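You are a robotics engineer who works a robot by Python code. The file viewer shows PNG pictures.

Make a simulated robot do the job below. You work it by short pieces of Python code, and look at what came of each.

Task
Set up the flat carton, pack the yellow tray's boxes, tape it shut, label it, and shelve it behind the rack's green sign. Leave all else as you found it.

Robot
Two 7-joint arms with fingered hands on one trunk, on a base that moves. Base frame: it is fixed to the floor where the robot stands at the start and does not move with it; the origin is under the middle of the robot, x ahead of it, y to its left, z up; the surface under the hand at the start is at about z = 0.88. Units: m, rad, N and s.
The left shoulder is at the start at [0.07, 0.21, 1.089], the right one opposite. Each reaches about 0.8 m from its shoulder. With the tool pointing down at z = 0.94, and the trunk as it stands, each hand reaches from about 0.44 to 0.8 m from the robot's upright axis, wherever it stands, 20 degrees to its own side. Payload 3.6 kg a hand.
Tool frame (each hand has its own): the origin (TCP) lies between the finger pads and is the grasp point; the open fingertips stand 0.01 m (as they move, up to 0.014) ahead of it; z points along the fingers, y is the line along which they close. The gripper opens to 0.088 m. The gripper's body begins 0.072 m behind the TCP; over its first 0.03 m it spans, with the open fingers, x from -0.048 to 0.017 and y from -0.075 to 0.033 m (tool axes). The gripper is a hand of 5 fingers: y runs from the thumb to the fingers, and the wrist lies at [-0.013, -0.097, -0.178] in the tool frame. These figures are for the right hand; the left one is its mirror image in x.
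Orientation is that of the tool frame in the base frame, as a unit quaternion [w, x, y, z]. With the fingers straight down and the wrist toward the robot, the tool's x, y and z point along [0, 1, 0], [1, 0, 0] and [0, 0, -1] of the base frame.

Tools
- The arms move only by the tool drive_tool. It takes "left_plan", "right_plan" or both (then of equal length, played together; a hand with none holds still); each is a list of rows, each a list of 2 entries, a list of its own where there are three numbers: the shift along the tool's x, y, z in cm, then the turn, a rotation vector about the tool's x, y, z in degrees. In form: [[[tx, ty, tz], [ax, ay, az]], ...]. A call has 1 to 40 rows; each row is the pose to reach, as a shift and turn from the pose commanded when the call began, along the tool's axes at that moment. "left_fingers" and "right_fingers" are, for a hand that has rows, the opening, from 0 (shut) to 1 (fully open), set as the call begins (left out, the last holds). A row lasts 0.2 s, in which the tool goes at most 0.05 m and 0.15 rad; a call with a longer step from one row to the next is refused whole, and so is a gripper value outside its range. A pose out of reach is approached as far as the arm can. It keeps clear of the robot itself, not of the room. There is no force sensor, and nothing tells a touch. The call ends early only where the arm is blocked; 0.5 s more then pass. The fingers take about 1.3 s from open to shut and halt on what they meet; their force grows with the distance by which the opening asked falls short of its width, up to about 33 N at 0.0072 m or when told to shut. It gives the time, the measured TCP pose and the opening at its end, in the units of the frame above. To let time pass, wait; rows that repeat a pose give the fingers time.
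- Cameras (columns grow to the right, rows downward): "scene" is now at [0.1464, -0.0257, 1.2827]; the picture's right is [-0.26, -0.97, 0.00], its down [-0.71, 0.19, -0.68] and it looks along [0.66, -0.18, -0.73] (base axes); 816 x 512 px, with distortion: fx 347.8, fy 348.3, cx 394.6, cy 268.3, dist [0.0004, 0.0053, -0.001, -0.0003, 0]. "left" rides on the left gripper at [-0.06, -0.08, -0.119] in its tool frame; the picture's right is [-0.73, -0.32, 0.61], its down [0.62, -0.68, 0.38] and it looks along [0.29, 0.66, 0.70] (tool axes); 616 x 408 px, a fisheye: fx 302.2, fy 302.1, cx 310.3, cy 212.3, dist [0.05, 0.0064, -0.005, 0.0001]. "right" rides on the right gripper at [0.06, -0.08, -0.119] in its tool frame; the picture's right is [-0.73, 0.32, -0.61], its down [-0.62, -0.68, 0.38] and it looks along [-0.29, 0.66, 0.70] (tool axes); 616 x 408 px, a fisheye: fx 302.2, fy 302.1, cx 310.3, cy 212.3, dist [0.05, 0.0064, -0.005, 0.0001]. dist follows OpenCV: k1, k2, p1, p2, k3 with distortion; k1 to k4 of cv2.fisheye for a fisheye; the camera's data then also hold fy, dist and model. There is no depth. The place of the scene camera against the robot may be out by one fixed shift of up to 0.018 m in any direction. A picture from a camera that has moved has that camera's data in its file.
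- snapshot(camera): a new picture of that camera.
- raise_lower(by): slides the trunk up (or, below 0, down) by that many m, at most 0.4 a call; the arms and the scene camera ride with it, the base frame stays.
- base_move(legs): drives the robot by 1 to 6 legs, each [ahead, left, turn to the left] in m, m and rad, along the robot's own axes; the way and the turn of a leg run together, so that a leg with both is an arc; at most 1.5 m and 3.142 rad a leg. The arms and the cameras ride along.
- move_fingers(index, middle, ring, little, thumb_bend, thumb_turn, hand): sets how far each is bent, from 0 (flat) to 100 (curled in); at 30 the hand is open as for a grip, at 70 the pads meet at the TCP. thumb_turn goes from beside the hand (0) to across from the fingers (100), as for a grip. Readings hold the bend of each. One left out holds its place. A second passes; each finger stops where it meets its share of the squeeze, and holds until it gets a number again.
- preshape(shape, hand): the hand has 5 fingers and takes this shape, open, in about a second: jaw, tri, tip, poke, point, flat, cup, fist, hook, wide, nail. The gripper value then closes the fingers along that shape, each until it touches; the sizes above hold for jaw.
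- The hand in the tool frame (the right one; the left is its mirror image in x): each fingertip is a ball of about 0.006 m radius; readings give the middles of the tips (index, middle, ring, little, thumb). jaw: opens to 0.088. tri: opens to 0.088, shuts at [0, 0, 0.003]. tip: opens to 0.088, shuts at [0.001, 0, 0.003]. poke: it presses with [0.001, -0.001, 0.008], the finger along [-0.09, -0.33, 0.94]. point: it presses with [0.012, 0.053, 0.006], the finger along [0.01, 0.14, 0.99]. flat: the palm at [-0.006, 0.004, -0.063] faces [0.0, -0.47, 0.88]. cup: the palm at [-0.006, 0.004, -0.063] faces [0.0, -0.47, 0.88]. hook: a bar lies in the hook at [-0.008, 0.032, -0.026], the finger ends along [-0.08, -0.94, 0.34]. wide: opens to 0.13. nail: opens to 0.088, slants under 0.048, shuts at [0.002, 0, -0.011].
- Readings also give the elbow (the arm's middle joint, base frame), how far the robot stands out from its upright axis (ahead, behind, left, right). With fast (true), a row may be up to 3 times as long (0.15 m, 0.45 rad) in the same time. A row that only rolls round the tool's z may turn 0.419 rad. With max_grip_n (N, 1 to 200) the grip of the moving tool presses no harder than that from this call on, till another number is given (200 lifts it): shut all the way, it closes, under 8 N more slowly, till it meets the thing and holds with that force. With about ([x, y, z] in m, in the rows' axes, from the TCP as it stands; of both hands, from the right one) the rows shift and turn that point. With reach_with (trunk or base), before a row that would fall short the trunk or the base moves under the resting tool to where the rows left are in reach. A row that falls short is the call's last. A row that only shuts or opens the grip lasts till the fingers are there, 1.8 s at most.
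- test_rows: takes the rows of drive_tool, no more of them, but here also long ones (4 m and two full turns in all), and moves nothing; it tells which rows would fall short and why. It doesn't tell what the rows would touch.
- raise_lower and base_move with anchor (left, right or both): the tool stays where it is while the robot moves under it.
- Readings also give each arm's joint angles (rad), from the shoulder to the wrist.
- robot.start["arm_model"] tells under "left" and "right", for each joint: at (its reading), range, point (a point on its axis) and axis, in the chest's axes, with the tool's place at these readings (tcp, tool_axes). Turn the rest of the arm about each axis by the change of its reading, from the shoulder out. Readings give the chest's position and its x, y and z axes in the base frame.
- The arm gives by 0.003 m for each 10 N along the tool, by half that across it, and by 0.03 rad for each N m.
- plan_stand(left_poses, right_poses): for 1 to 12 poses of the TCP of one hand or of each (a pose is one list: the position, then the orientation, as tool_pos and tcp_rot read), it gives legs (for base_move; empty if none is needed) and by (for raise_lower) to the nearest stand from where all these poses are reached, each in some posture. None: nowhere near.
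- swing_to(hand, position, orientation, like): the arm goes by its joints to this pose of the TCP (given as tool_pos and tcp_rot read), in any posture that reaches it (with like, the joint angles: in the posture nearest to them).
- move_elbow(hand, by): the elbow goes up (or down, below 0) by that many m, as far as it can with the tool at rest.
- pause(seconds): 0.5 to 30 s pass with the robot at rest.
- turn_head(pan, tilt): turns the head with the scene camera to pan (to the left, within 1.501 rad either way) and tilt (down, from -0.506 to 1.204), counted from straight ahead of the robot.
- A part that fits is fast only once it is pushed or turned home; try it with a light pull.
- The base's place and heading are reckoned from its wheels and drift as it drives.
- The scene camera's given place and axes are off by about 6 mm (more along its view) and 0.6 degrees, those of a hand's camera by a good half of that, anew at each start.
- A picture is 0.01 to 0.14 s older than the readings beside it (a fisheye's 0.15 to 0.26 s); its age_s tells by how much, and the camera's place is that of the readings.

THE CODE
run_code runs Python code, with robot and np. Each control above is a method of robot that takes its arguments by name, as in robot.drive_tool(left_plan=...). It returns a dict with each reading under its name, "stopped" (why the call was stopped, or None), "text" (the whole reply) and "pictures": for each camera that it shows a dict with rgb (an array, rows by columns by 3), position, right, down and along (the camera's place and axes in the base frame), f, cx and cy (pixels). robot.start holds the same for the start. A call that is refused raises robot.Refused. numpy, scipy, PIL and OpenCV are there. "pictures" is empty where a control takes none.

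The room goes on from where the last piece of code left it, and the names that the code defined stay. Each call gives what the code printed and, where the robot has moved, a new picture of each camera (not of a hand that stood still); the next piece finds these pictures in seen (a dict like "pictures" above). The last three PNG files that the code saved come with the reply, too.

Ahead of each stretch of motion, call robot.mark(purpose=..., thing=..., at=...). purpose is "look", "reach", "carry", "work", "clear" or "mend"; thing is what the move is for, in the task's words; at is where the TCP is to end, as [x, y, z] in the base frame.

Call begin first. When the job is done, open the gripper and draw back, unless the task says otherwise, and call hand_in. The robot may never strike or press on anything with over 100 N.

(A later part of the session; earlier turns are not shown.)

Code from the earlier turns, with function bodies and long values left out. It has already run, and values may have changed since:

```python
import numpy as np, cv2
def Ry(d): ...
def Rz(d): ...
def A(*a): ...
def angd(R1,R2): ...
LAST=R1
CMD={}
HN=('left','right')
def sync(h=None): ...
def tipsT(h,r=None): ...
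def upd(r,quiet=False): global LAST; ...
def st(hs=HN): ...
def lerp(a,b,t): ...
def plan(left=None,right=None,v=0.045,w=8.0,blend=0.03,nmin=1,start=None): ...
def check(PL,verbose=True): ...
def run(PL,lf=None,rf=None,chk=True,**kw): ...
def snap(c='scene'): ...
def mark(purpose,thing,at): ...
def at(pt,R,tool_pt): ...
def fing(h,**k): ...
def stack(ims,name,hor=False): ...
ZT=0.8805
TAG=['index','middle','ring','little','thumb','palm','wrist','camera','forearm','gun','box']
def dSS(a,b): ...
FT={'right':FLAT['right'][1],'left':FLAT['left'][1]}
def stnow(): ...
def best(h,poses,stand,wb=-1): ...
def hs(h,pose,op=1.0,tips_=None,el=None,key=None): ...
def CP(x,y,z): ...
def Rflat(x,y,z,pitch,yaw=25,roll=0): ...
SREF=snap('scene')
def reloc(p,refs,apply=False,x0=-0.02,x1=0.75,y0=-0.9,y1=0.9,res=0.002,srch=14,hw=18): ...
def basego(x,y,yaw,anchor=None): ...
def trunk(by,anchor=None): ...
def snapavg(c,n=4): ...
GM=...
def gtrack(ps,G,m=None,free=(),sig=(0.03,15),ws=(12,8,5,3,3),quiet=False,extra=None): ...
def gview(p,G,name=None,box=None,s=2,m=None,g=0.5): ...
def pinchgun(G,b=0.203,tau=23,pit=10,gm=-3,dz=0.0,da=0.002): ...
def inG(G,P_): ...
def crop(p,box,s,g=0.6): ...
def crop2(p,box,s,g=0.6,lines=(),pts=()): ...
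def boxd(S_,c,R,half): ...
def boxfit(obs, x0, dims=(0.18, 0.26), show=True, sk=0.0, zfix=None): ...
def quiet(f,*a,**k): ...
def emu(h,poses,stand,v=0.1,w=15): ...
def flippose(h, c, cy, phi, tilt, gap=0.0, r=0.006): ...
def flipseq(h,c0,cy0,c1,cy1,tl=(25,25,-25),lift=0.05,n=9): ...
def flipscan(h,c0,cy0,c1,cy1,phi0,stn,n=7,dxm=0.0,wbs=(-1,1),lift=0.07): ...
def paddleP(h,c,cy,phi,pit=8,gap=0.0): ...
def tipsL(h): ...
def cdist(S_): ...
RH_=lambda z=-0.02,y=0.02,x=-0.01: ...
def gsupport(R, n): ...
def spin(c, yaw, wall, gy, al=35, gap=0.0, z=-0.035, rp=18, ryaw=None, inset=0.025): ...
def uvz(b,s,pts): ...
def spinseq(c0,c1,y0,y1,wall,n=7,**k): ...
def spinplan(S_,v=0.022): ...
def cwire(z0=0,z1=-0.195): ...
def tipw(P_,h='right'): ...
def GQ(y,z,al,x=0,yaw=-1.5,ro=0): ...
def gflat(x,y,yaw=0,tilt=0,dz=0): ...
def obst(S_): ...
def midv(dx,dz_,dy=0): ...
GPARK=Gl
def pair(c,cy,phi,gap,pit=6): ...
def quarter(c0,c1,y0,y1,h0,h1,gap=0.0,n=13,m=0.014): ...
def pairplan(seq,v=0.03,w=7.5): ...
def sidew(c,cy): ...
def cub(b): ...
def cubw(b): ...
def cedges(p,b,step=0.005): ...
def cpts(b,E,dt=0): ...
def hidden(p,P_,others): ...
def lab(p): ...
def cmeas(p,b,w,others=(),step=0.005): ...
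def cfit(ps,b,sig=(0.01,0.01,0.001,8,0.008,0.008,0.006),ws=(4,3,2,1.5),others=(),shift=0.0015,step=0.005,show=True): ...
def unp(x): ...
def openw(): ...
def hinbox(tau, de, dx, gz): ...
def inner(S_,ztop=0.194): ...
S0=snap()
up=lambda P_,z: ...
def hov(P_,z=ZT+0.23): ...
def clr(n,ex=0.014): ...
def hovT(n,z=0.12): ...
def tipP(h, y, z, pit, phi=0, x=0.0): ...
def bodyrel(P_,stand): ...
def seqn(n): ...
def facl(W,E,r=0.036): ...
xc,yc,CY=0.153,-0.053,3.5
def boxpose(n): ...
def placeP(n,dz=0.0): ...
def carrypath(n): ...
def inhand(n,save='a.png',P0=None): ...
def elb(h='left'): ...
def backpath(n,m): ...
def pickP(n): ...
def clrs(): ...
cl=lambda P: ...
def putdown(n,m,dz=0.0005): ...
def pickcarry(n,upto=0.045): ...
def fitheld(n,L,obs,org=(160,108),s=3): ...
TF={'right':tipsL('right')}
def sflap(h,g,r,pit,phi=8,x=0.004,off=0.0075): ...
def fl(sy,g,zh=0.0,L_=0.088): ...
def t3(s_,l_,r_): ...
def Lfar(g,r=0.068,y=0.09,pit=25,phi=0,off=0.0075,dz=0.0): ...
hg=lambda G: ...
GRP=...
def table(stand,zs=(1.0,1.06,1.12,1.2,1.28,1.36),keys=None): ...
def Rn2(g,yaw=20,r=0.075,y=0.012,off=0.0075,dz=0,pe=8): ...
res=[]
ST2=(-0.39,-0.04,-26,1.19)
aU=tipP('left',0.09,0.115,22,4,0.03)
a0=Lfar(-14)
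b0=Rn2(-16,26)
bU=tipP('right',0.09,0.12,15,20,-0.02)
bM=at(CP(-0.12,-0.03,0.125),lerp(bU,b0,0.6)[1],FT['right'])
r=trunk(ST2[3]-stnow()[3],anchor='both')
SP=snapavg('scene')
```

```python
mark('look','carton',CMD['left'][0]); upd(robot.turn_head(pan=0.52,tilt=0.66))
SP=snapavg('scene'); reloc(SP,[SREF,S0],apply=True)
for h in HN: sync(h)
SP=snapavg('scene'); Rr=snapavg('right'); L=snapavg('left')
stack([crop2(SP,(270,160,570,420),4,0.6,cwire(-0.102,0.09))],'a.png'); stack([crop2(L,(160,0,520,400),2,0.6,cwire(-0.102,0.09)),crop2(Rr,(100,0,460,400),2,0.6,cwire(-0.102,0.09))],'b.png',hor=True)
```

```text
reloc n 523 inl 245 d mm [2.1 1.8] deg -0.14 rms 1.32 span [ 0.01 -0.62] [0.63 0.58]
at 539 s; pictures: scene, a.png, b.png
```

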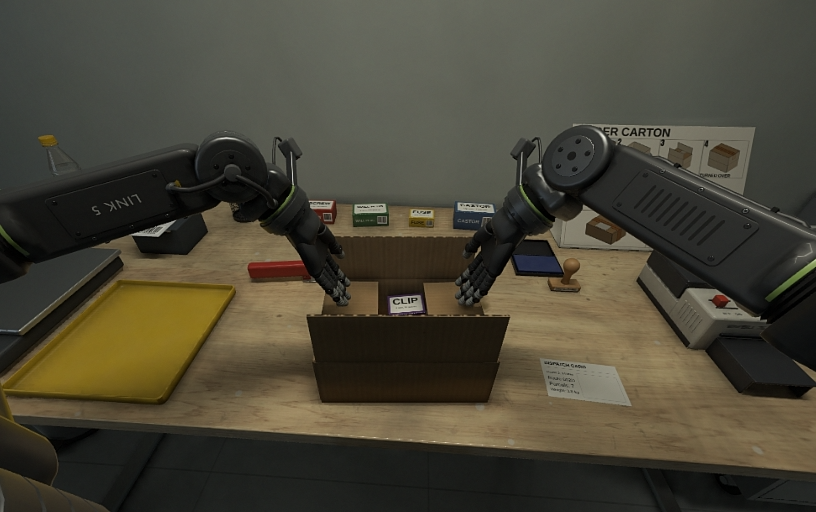

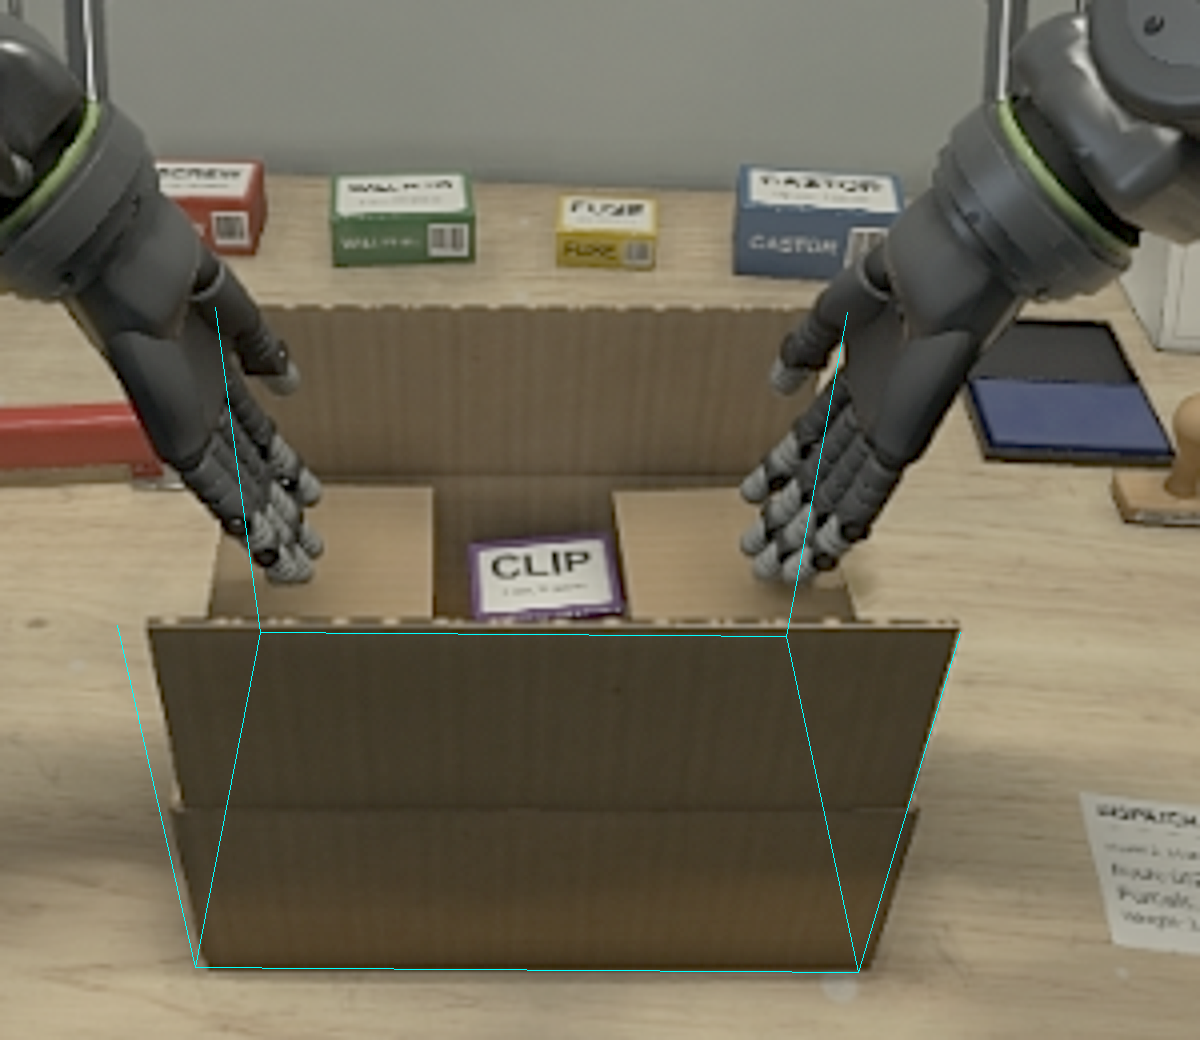

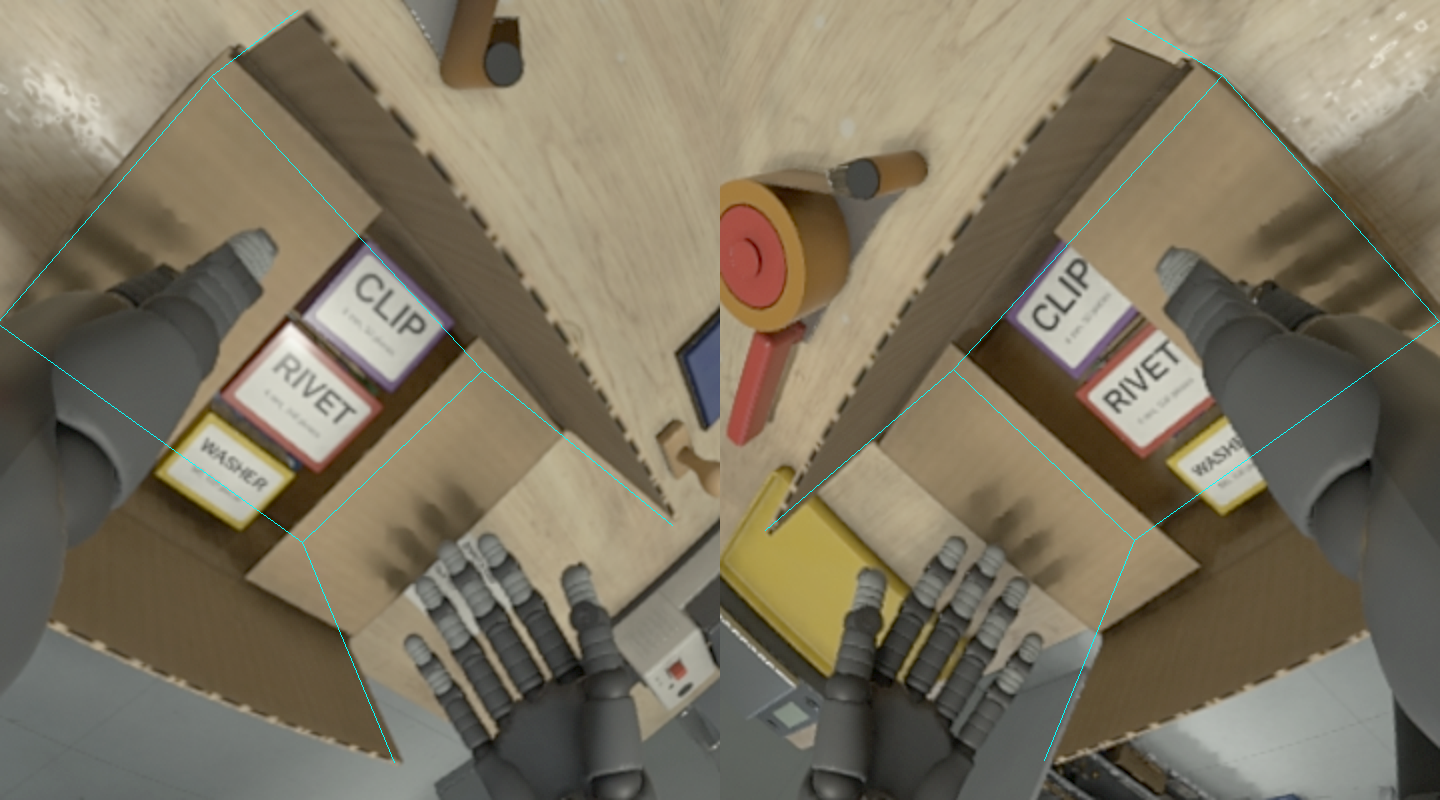

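```python
def flapd(S_,g=0):
    a=np.radians(g); o=[]
    for s in(-1,1):
        R=Rz(CY)@Ry(-s*g); c=CP(s*0.0895,0,0)+R@A(0,0,0.045); d=boxd(S_,c,R,A(0.0015,0.13,0.045)); o.append((round(float(d.min()),3),TAG[int(S_[d.argmin(),4])]))
    return o
def body(S_):
    d=boxd(S_,CP(0,0,-0.051),Rz(CY),A(0.091,0.131,0.051)); return (round(float(d.min()),3),TAG[int(S_[d.argmin(),4])])
aU=tipP('left',0.09,0.113,20,4,0.04); aV=tipP('left',0.09,0.113,24,0,0.125); a0=Lfar(-16)
bU=tipP('right',0.08,0.125,15,20,-0.02); bM=at(CP(-0.125,-0.03,0.125),lerp(bU,b0,0.6)[1],FT['right']); b0=Rn2(-16,26)
PLs=plan(left=[aU,aV,a0],right=[bU,bM,b0],blend=0.02); print(len(PLs['left']))
for h in HN: print(h,[min(flapd(hs(h,P_,tips_=TF[h])))[0] for P_ in PLs[h]])
check(PLs)
gs=[-16,0,15,30,45,60,75,86,91]
seq=[(Lfar(g),Rn2(min(g,84) if g<91 else 88,26)) for g in gs]
for g,(a,b) in zip(gs,seq):
    Sa,Sb=hs('left',a,tips_=TF['left']),hs('right',b,tips_=TF['right']); print(g,flapd(Sa,max(g,0)),flapd(Sb,max(g,0)),dSS(Sa,Sb),body(Sb))
PLf={h:PLs[h]+[s[i] for s in seq] for i,h in enumerate(('left','right'))}; check(PLf)
```

```text
19
left [0.043, 0.039, 0.038, 0.039, 0.039, 0.036, 0.034, 0.032, 0.027, 0.024, 0.018, 0.017, 0.021, 0.023, 0.019, 0.013, 0.008, -0.001, -0.002]
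right [0.035, 0.036, 0.044, 0.037, 0.031, 0.025, 0.02, 0.019, 0.021, 0.028, 0.034, 0.041, 0.034, 0.027, 0.021, 0.018, 0.018, 0.019, 0.02]
19 rows: every row is in reach
-16 [(0.177, 'little'), (-0.002, 'little')] [(0.02, 'ring'), (0.199, 'ring')] (0.22, 'little', 'middle') (0.069, 'middle')
0 [(0.155, 'little'), (-0.006, 'ring')] [(-0.001, 'ring'), (0.178, 'ring')] (0.183, 'little', 'middle') (0.069, 'middle')
15 [(0.111, 'little'), (-0.007, 'ring')] [(-0.0, 'ring'), (0.136, 'ring')] (0.149, 'little', 'middle') (0.068, 'middle')
30 [(0.07, 'little'), (-0.007, 'ring')] [(0.0, 'ring'), (0.095, 'ring')] (0.119, 'little', 'middle') (0.062, 'middle')
45 [(0.036, 'little'), (-0.007, 'ring')] [(0.0, 'middle'), (0.06, 'ring')] (0.096, 'little', 'index') (0.052, 'middle')
60 [(0.017, 'little'), (-0.004, 'ring')] [(-0.0, 'middle'), (0.032, 'ring')] (0.079, 'ring', 'index') (0.038, 'middle')
75 [(0.006, 'ring'), (-0.001, 'middle')] [(-0.0, 'middle'), (0.015, 'ring')] (0.068, 'ring', 'index') (0.02, 'middle')
86 [(0.005, 'ring'), (-0.002, 'middle')] [(0.002, 'middle'), (0.011, 'ring')] (0.065, 'ring', 'index') (0.009, 'index')
91 [(0.007, 'ring'), (-0.002, 'middle')] [(0.003, 'index'), (0.011, 'ring')] (0.064, 'ring', 'index') (0.004, 'index')
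28 rows: every row is in reach
at 539 s; pictures: scene
```

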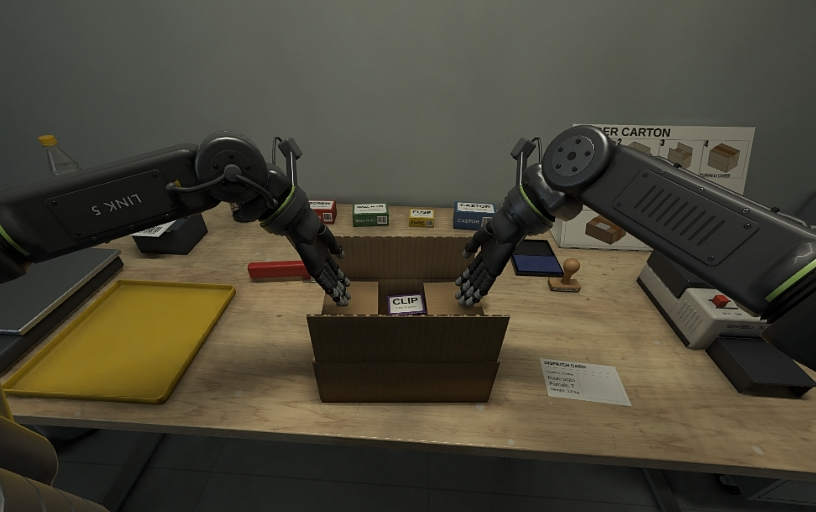

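```python
a0=Lfar(-26); aV=tipP('left',0.09,0.113,24,0,0.135)
mark('reach','long top flaps',b0[0]); run(plan(left=[aU,aV,a0],right=[bU,bM,b0],blend=0.02))
gl=[-8,8,24,40,56,72,84,92]; gr=[-3,12,26,40,54,68,80,87]
seq=[(Lfar(a),Rn2(b,26)) for a,b in zip(gl,gr)]
mark('work','long top flaps',seq[-1][1][0]); run(pairplan(seq[:4],v=0.022)); st()
SP=snap(); stack([crop2(SP,(270,160,570,420),4,0.6,cwire(-0.102,0.0))],'a.png')
```

```text
left p [0.2144 0.0203 1.1283] err mm [ 1.3 -0.5  2.7] deg [ 0.2 -1.1 -0.1] w 0.0001 bend [0.0, 0.0, 2.0, 3.0, 32.0, 0.0] 
   q [1.614, 1.463, -1.482, 1.735, -0.904, 1.089, -0.915] elbow [-0.046  0.361  1.195]
right p [ 0.0279 -0.0786  1.0109] err mm [-0.1 -1.8  2.1] deg [ 0.3 -0.4  0.4] w 0.0805 bend [1.0, 0.0, 0.0, 1.0, 70.0, 0.0] 
   q [1.82, 0.199, -1.887, 2.091, 0.723, -0.81, 1.393] elbow [-0.169 -0.425  1.258]
chest [-0.3874 -0.0406  1.1917] t 546.7
at 547 s; pictures: scene, right, left, a.png
```

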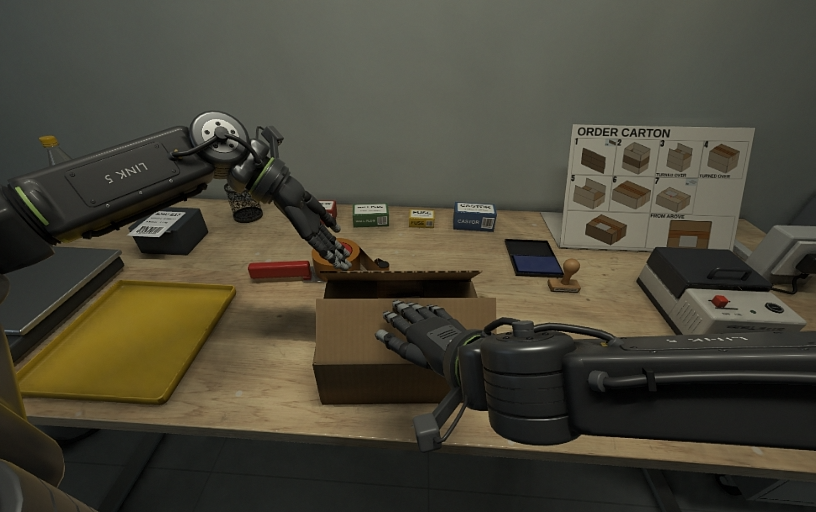

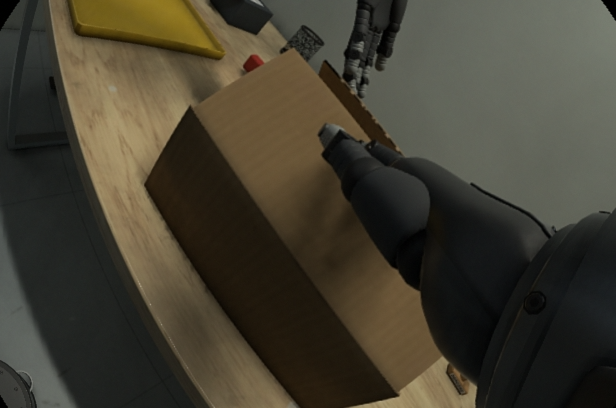

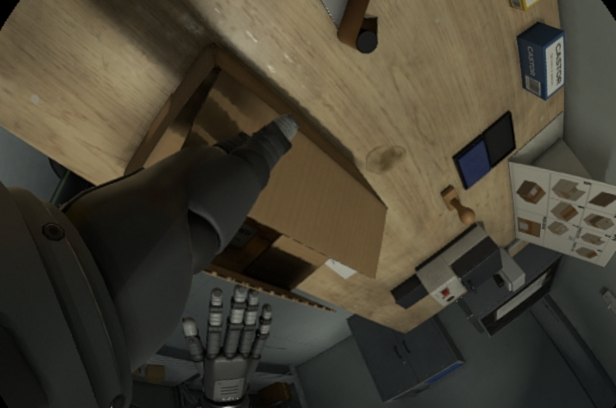

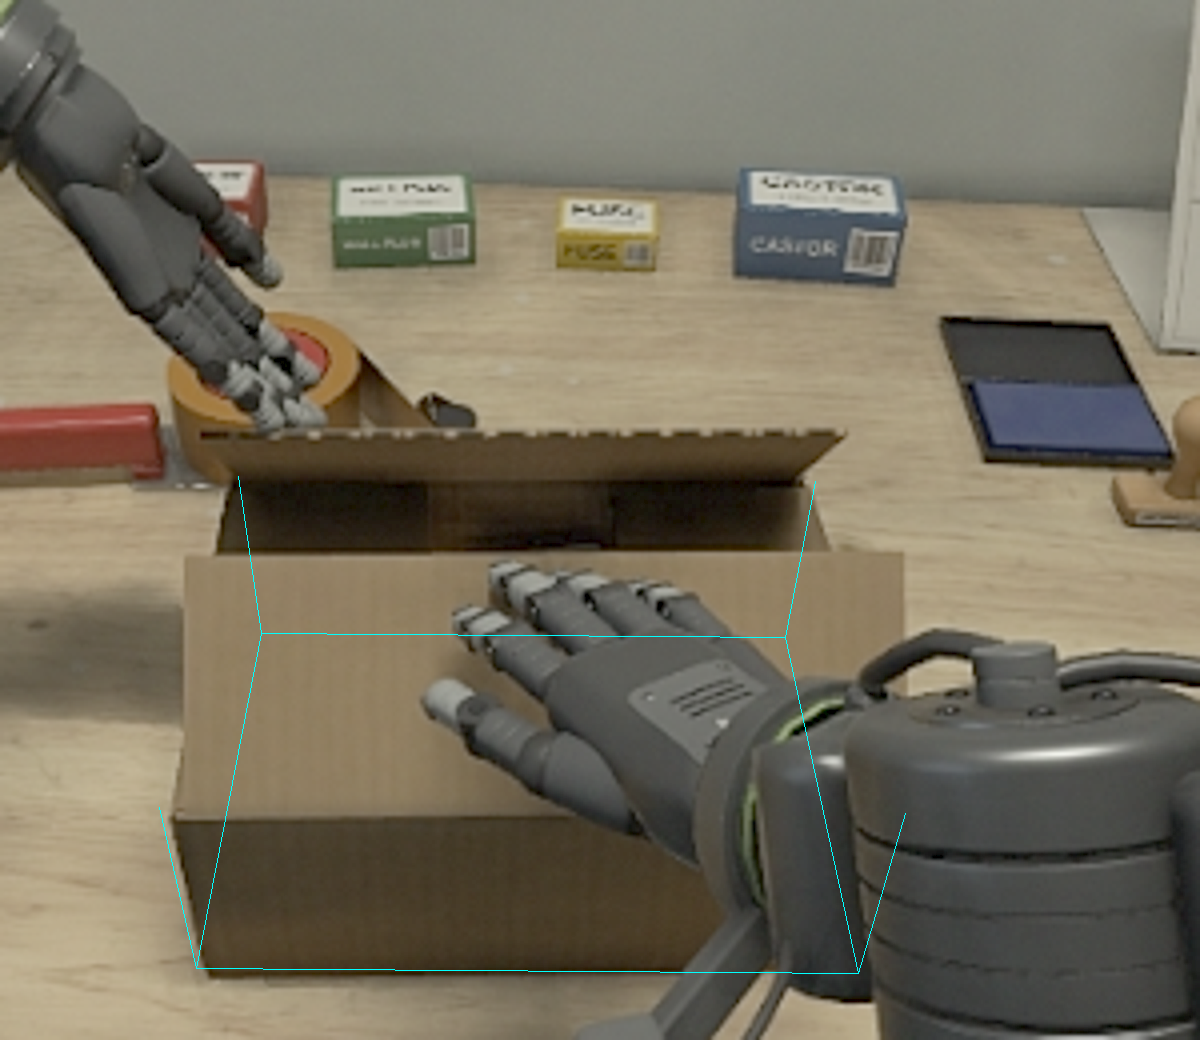

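```python
run(pairplan(seq[4:],v=0.02)); st()
SP=snap(); Rr=snap('right'); L=snap('left'); stack([crop2(SP,(270,160,570,420),4,0.6,cwire(-0.102,0.0))],'a.png')
```

```text
left p [0.1791 0.0183 1.078 ] err mm [-0.5 -0.4  4.2] deg [ 0.1 -0.3 -0. ] w 0.0001 bend [0.0, 3.0, 1.0, 3.0, 32.0, 0.0] 
   q [1.518, 1.55, -1.532, 1.894, -0.916, 0.941, -0.941] elbow [-0.069  0.377  1.186]
right p [ 0.0634 -0.0744  0.9509] err mm [-0.4 -1.8  2.2] deg [ 0.1 -0.5  0.2] w 0.0805 bend [1.0, 0.0, 0.0, 1.0, 70.0, 0.0] 
   q [1.58, 0.182, -1.918, 1.95, 0.377, -0.77, 1.44] elbow [-0.153 -0.422  1.184]
chest [-0.3893 -0.0397  1.1891] t 549.4
at 549 s; pictures: scene, right, left, a.png
```

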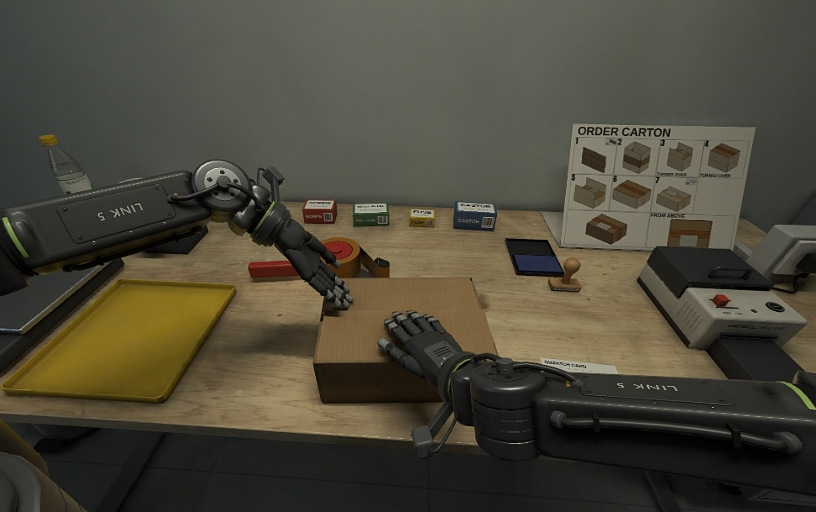

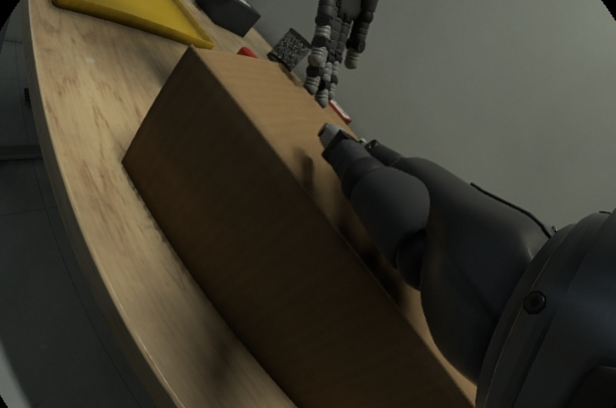

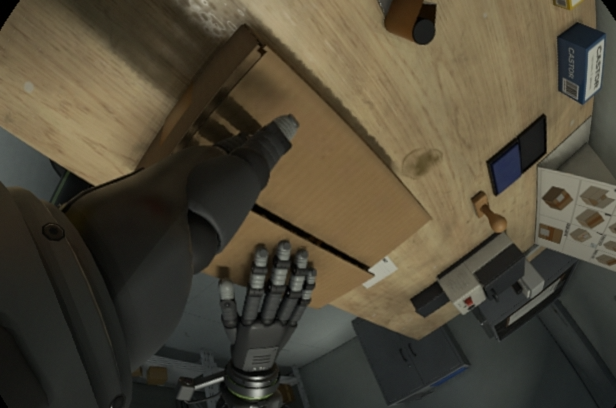

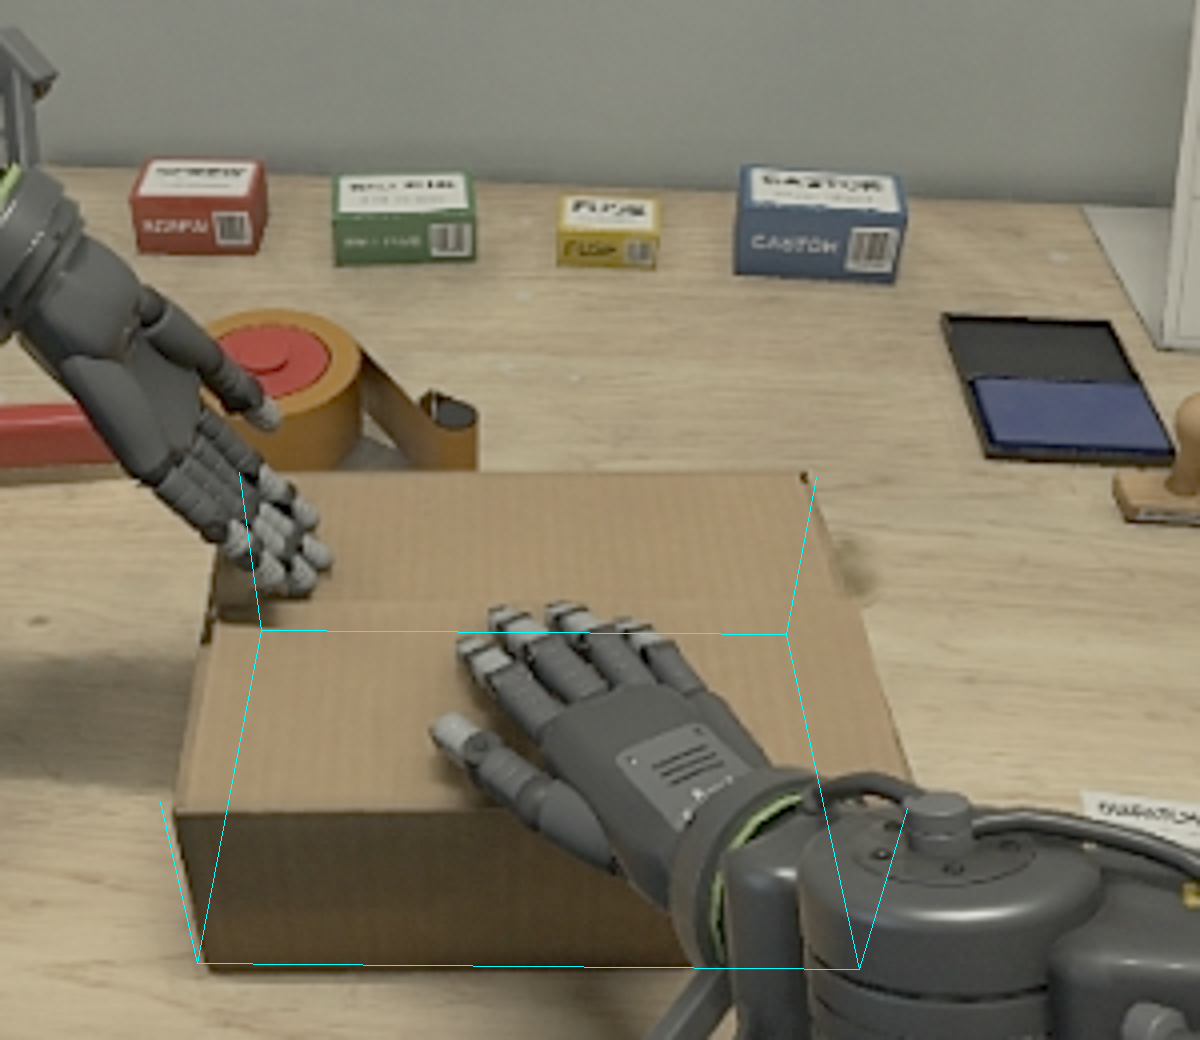

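```python
run({'right':[Rflat(0.0,0.012,0.008,7,25),Rflat(0.014,0.012,0.006,6,24),Rflat(0.026,0.012,0.004,6,23),Rflat(0.027,0.012,-0.002,6,23),Rflat(0.027,0.012,-0.007,6,23)]}); st()
print(cl(tipsT('right')))
SP=snap(); Rr=snap('right'); L=snap('left'); stack([crop2(SP,(270,200,570,420),4,0.6,cwire(-0.102,0.0)),crop(L,(180,0,460,330),3,0.6)],'a.png',hor=True)
Gp=gtrack([SP],GPARK,ws=(8,5,3,3)); print(Gp)
```

```text
left p [0.179  0.0166 1.0781] err mm [-0.6 -2.1  4.3] deg [ 0.  -0.3 -0.1] w 0.0001 bend [0.0, 1.0, 1.0, 2.0, 32.0, 0.0] 
   q [1.513, 1.548, -1.536, 1.89, -0.909, 0.932, -0.953] elbow [-0.07   0.376  1.192]
right p [ 0.1053 -0.0668  0.936 ] err mm [-1.5 -1.6  8. ] deg [ 0.6 -1.7  0.1] w 0.0001 bend [0.0, 0.0, 0.0, 0.0, 32.0, 0.0] 
   q [1.473, 0.113, -1.897, 1.766, 0.255, -0.738, 1.47] elbow [-0.15  -0.402  1.153]
chest [-0.3908 -0.0414  1.1916] t 551.1
[[ 0.0083  0.0243  0.1084]
 [ 0.0243  0.0095  0.1081]
 [ 0.0244 -0.0093  0.1096]
 [ 0.0105 -0.0348  0.1091]
 [-0.0372  0.0316  0.1129]]
gun n [173] med 0.48 p [ 0.3532 -0.0022  0.9077] rot [ 0.2 -0.3  8.7] {}
(array([ 0.3532, -0.0022,  0.9077]), array([[ 0.9885, -0.1512, -0.0045],
       [ 0.1512,  0.9885, -0.0044],
       [ 0.0051,  0.0037,  1.    ]]))
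at 551 s; pictures: scene, right
```

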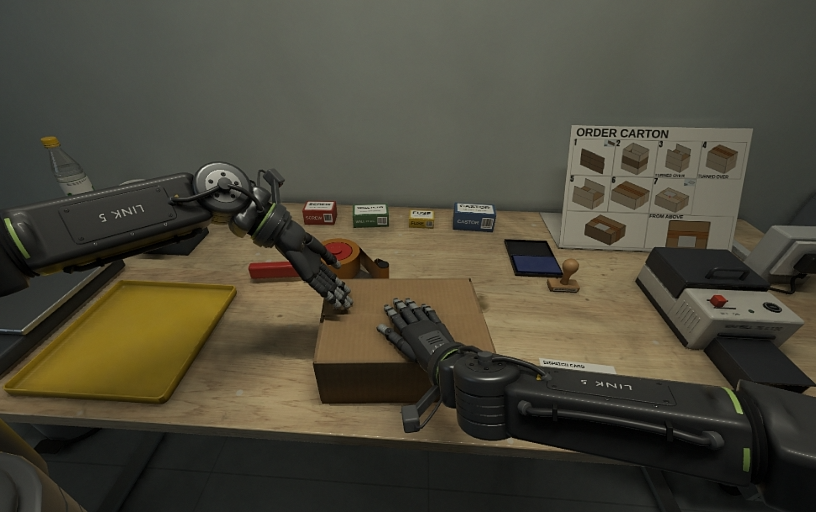

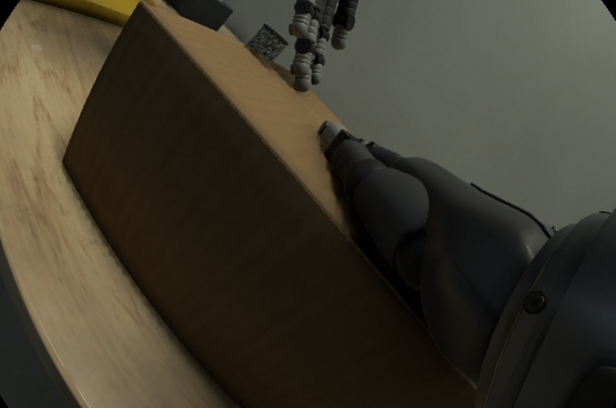

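```python
Pg=pinchgun(GPARK,0.203,23,7,dz=0.0008); c=CMD['left']; hv=up(Pg,0.075)
PL=plan(left=[up(c,0.035),(A(0.25,0.13,1.11),lerp(c,hv,0.5)[1]),hv]); print(len(PL['left']),angd(c[1],hv[1]))
print([min(body(hs('left',P_,tips_=TF['left']))[0],9) for P_ in PL['left']]); print([round(float(tipw(P_,'left')[2]-ZT),3) for P_ in PL['left']], tipw(hv,'left'))
mark('reach','tape gun',Pg[0]); run(PL); fing('left',index=54,middle=8,ring=8,little=8,thumb_bend=55,thumb_turn=86); st(); print(tipsL('left'))
L=snapavg('left'); SP=snapavg('scene'); Gp=gtrack([SP,L],GPARK,ws=(10,6,4,3)); Gq=gtrack([L],GPARK,ws=(10,6,4,3))
stack([gview(L,Gp,s=2),crop(SP,(270,200,570,420),3,0.6)],'a.png',hor=True)
```

```text
16 108.85379154167234
[0.022, 0.034, 0.037, 0.045, 0.061, 0.083, 0.105, 0.128, 0.144, 0.16, 0.159, 0.155, 0.153, 0.153, 0.139, 0.131]
[0.13, 0.142, 0.144, 0.149, 0.154, 0.16, 0.168, 0.174, 0.168, 0.157, 0.146, 0.136, 0.125, 0.115, 0.107, 0.103] [0.4289 0.2364 0.9831]
left p [0.3464 0.2079 0.962 ] err mm [ 1.2 -1.4 -0.3] deg [-0.1 -0.3 -0.2] w 0.0536 bend [29.0, 1.0, 5.0, 5.0, 82.0, 20.0] 
   q [1.302, 1.466, -1.538, 1.44, -1.791, 0.49, -2.306] elbow [-0.05   0.364  1.179]
right p [ 0.1066 -0.0664  0.9378] err mm [-0.2 -1.2  9.8] deg [ 0.7 -1.9  0.1] w 0.0806 bend [0.0, 0.0, 0.0, 0.0, 33.0, 1.0] 
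   q [1.47, 0.117, -1.894, 1.772, 0.246, -0.74, 1.471] elbow [-0.153 -0.404  1.151]
chest [-0.3904 -0.0399  1.1911] t 557.3
[[-0.0073  0.0527  0.0002]
 [ 0.0083  0.087  -0.0131]
 [ 0.0273  0.0766 -0.0147]
 [ 0.0446  0.0602 -0.0273]
 [-0.0583  0.024  -0.0352]]
gun n [239, 224] med 0.35 p [ 0.3474 -0.0028  0.9122] rot [-0.2 -0.4  8.6] {}
gun n [224] med 0.27 p [ 0.3472 -0.0026  0.9122] rot [ 0.  -0.3  8.7] {}
at 557 s; pictures: scene, right, left
```

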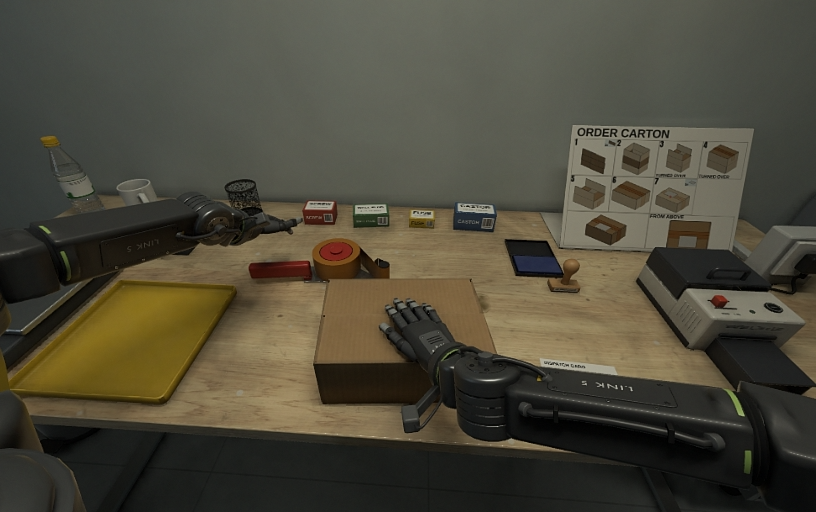

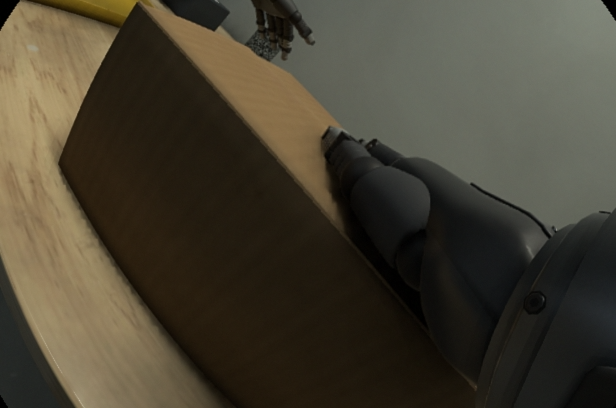

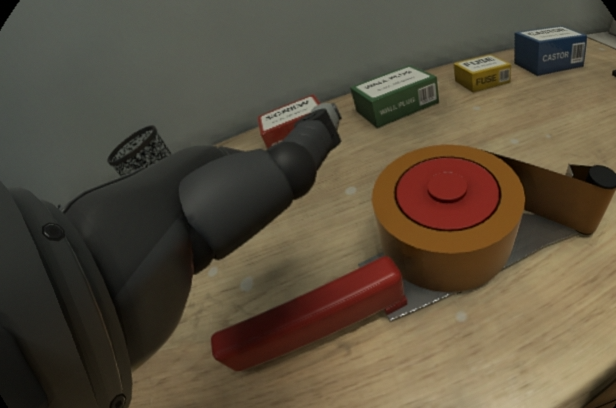

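```python
fing('left',index=54,middle=8,ring=8,little=8,thumb_bend=55,thumb_turn=86); print(LAST['left_bend'],tipsL('left'))
```

```text
[54.0, 1.0, 8.0, 4.0, 56.0, 34.0] [[-0.0048  0.0241  0.0022]
 [ 0.0083  0.087  -0.0131]
 [ 0.0268  0.0755 -0.0124]
 [ 0.0446  0.0602 -0.0273]
 [-0.0631 -0.0186 -0.0195]]
at 559 s; pictures: scene, left
```

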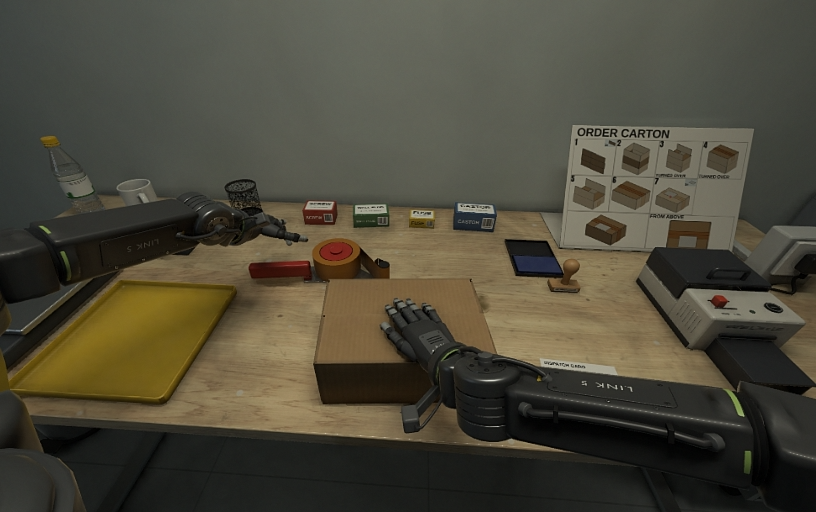

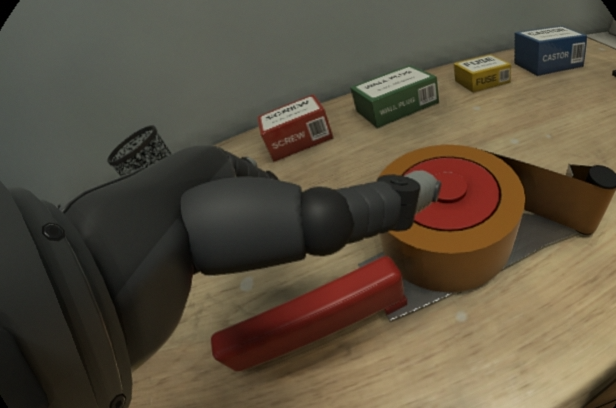

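```python
GP0=(A(0.3468,-0.0028,0.911),Rz(8.6)); Pg=pinchgun(GP0,0.203,23,7,dz=0.0008)
run(plan(left=[up(Pg,0.045)],v=0.008),max_grip_n=200); print(LAST['left_bend'],tipsL('left'))
if LAST['left_bend'][5]<80: fing('left',index=54,thumb_bend=55,thumb_turn=86); print(LAST['left_bend'],tipsL('left'))
```

```text
[54.0, 8.0, 8.0, 10.0, 33.0, 78.0] [[-0.0048  0.0241  0.0022]
 [ 0.0079  0.08   -0.0072]
 [ 0.0268  0.0755 -0.0124]
 [ 0.0443  0.0582 -0.024 ]
 [-0.0289 -0.0252  0.    ]]
[54.0, 8.0, 8.0, 8.0, 41.0, 90.0] [[-0.0048  0.0241  0.0022]
 [ 0.0079  0.08   -0.0072]
 [ 0.0268  0.0755 -0.0124]
 [ 0.0441  0.0584 -0.0248]
 [-0.0165 -0.0248  0.0018]]
at 562 s; pictures: scene, right, left
```

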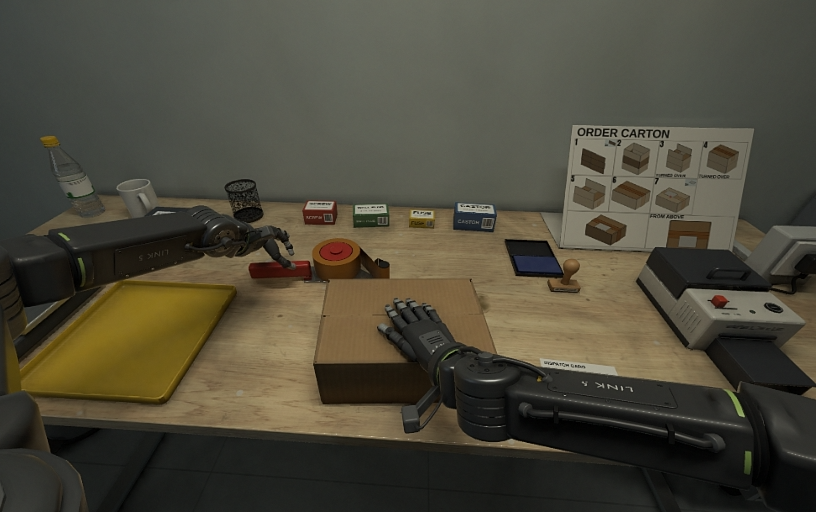

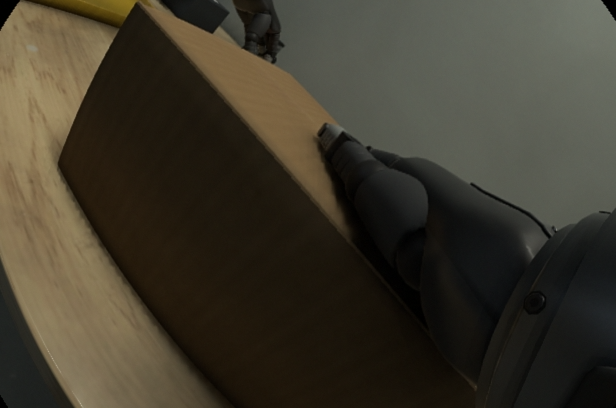

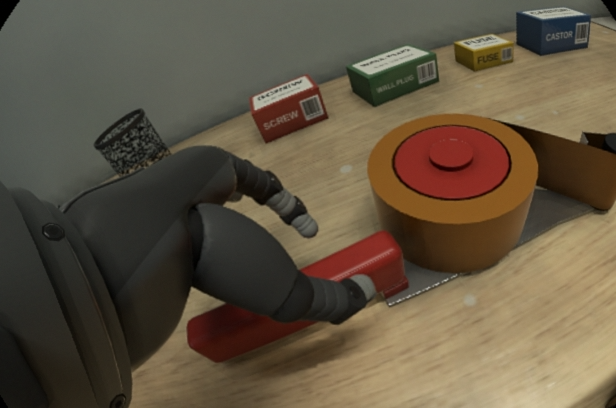

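```python
L=snapavg('left'); SP=snapavg('scene'); Gp=gtrack([SP,L],GP0,ws=(6,4,3)); Gq=gtrack([L],GP0,ws=(6,4,3)); print(GM)
Pg=pinchgun((A(Gp[0][0],Gp[0][1],0.911),Rz(np.degrees(np.arctan2(Gp[1][1,0],Gp[1][0,0])))),0.203,23,7,dz=0.0008)
T_=Pg[0]+tipsL('left')@Pg[1].T; print(inG(Gp,T_),T_[:,2]-ZT)
S_=hs('left',Pg,tips_=tipsL('left')); print({t:round(float((S_[S_[:,4]==i,2]-S_[S_[:,4]==i,3]).min()-ZT),3) for i,t in enumerate(TAG[:8])},body(S_))
stack([gview(L,Gp,s=2)],'a.png')
```

```text
gun n [249, 194] med 0.37 p [ 0.3463 -0.0035  0.9123] rot [-0.2 -0.2  8.6] {}
gun n [196] med 0.28 p [ 0.3461 -0.0034  0.9124] rot [-0.1 -0.2  8.6] {}
{'ra': 0.05871860794156581, 'rb': 0.10465180391988425, 'rr': 0.053365209172259, 'rc': 0.023753157153647193, 'hr': 0.03596177096516942, 'hc': 0.023665246412180086, 'ha': 0.031785873191168726, 'hw': 0.009597537746590414, 'hh': 0.016604628634878313, 'b0': 0.162748905545057, 'b1': 0.29143503849869945, 'rd': 0.005449614474919376, 'ro': 0.0115, 'oc': 0.025}
[[ 0.026   0.2049 -0.021 ]
 [ 0.0812  0.22   -0.0113]
 [ 0.0771  0.2395 -0.0143]
 [ 0.0597  0.2603 -0.0115]
 [-0.0232  0.1945 -0.0214]] [0.0105 0.0204 0.0172 0.0199 0.0099]
{'index': 0.004, 'middle': 0.014, 'ring': 0.011, 'little': 0.014, 'thumb': 0.003, 'palm': 0.043, 'wrist': 0.064, 'camera': 0.121} (0.089, 'camera')
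at 562 s; pictures: a.png
```

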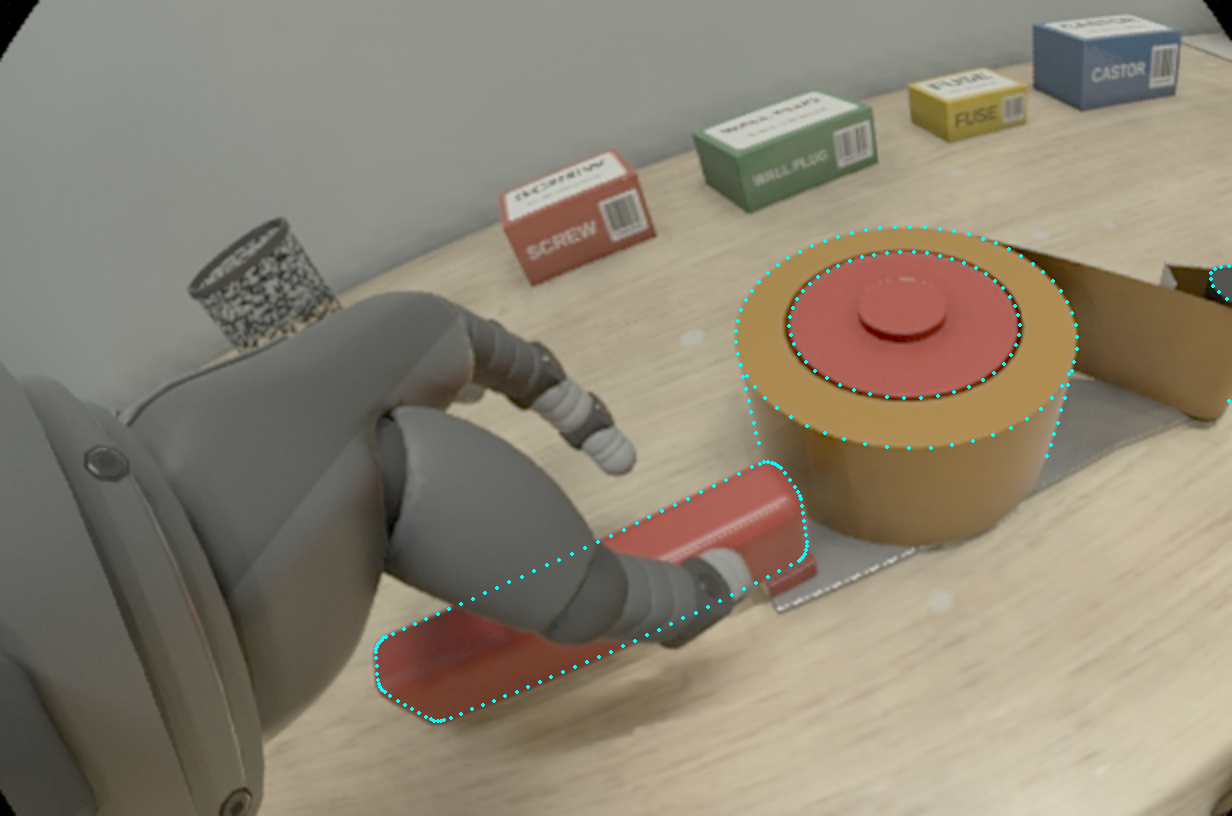

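```python
run(plan(left=[Pg],v=0.015)); fing('left',index=72,thumb_bend=72); print(LAST['left_bend'],tipsL('left'))
mark('carry','tape gun',up(Pg,0.014)[0]); run(plan(left=[up(Pg,0.014)],v=0.007)); fing('left',middle=100,ring=100,little=100); fing('left',middle=100,ring=100,little=100); print(LAST['left_bend'],tipsL('left'))
L=snapavg('left'); SP=snapavg('scene'); stack([crop(L,(100,0,616,408),2,0.6),crop(SP,(200,190,440,330),4,0.6)],'a.png',hor=True)
```

```text
[64.0, 8.0, 8.0, 8.0, 70.0, 86.0] [[-0.0053  0.0114  0.0031]
 [ 0.0079  0.08   -0.0072]
 [ 0.0268  0.0755 -0.0124]
 [ 0.0441  0.0584 -0.0248]
 [-0.0238 -0.0096  0.0009]]
[71.0, 83.0, 87.0, 86.0, 67.0, 87.0] [[-0.0033  0.0043  0.0021]
 [ 0.0066 -0.0132 -0.0193]
 [ 0.0199 -0.0186 -0.0288]
 [ 0.029  -0.0158 -0.0316]
 [-0.0216 -0.0087 -0.0001]]
at 569 s; pictures: scene, left, a.png
```

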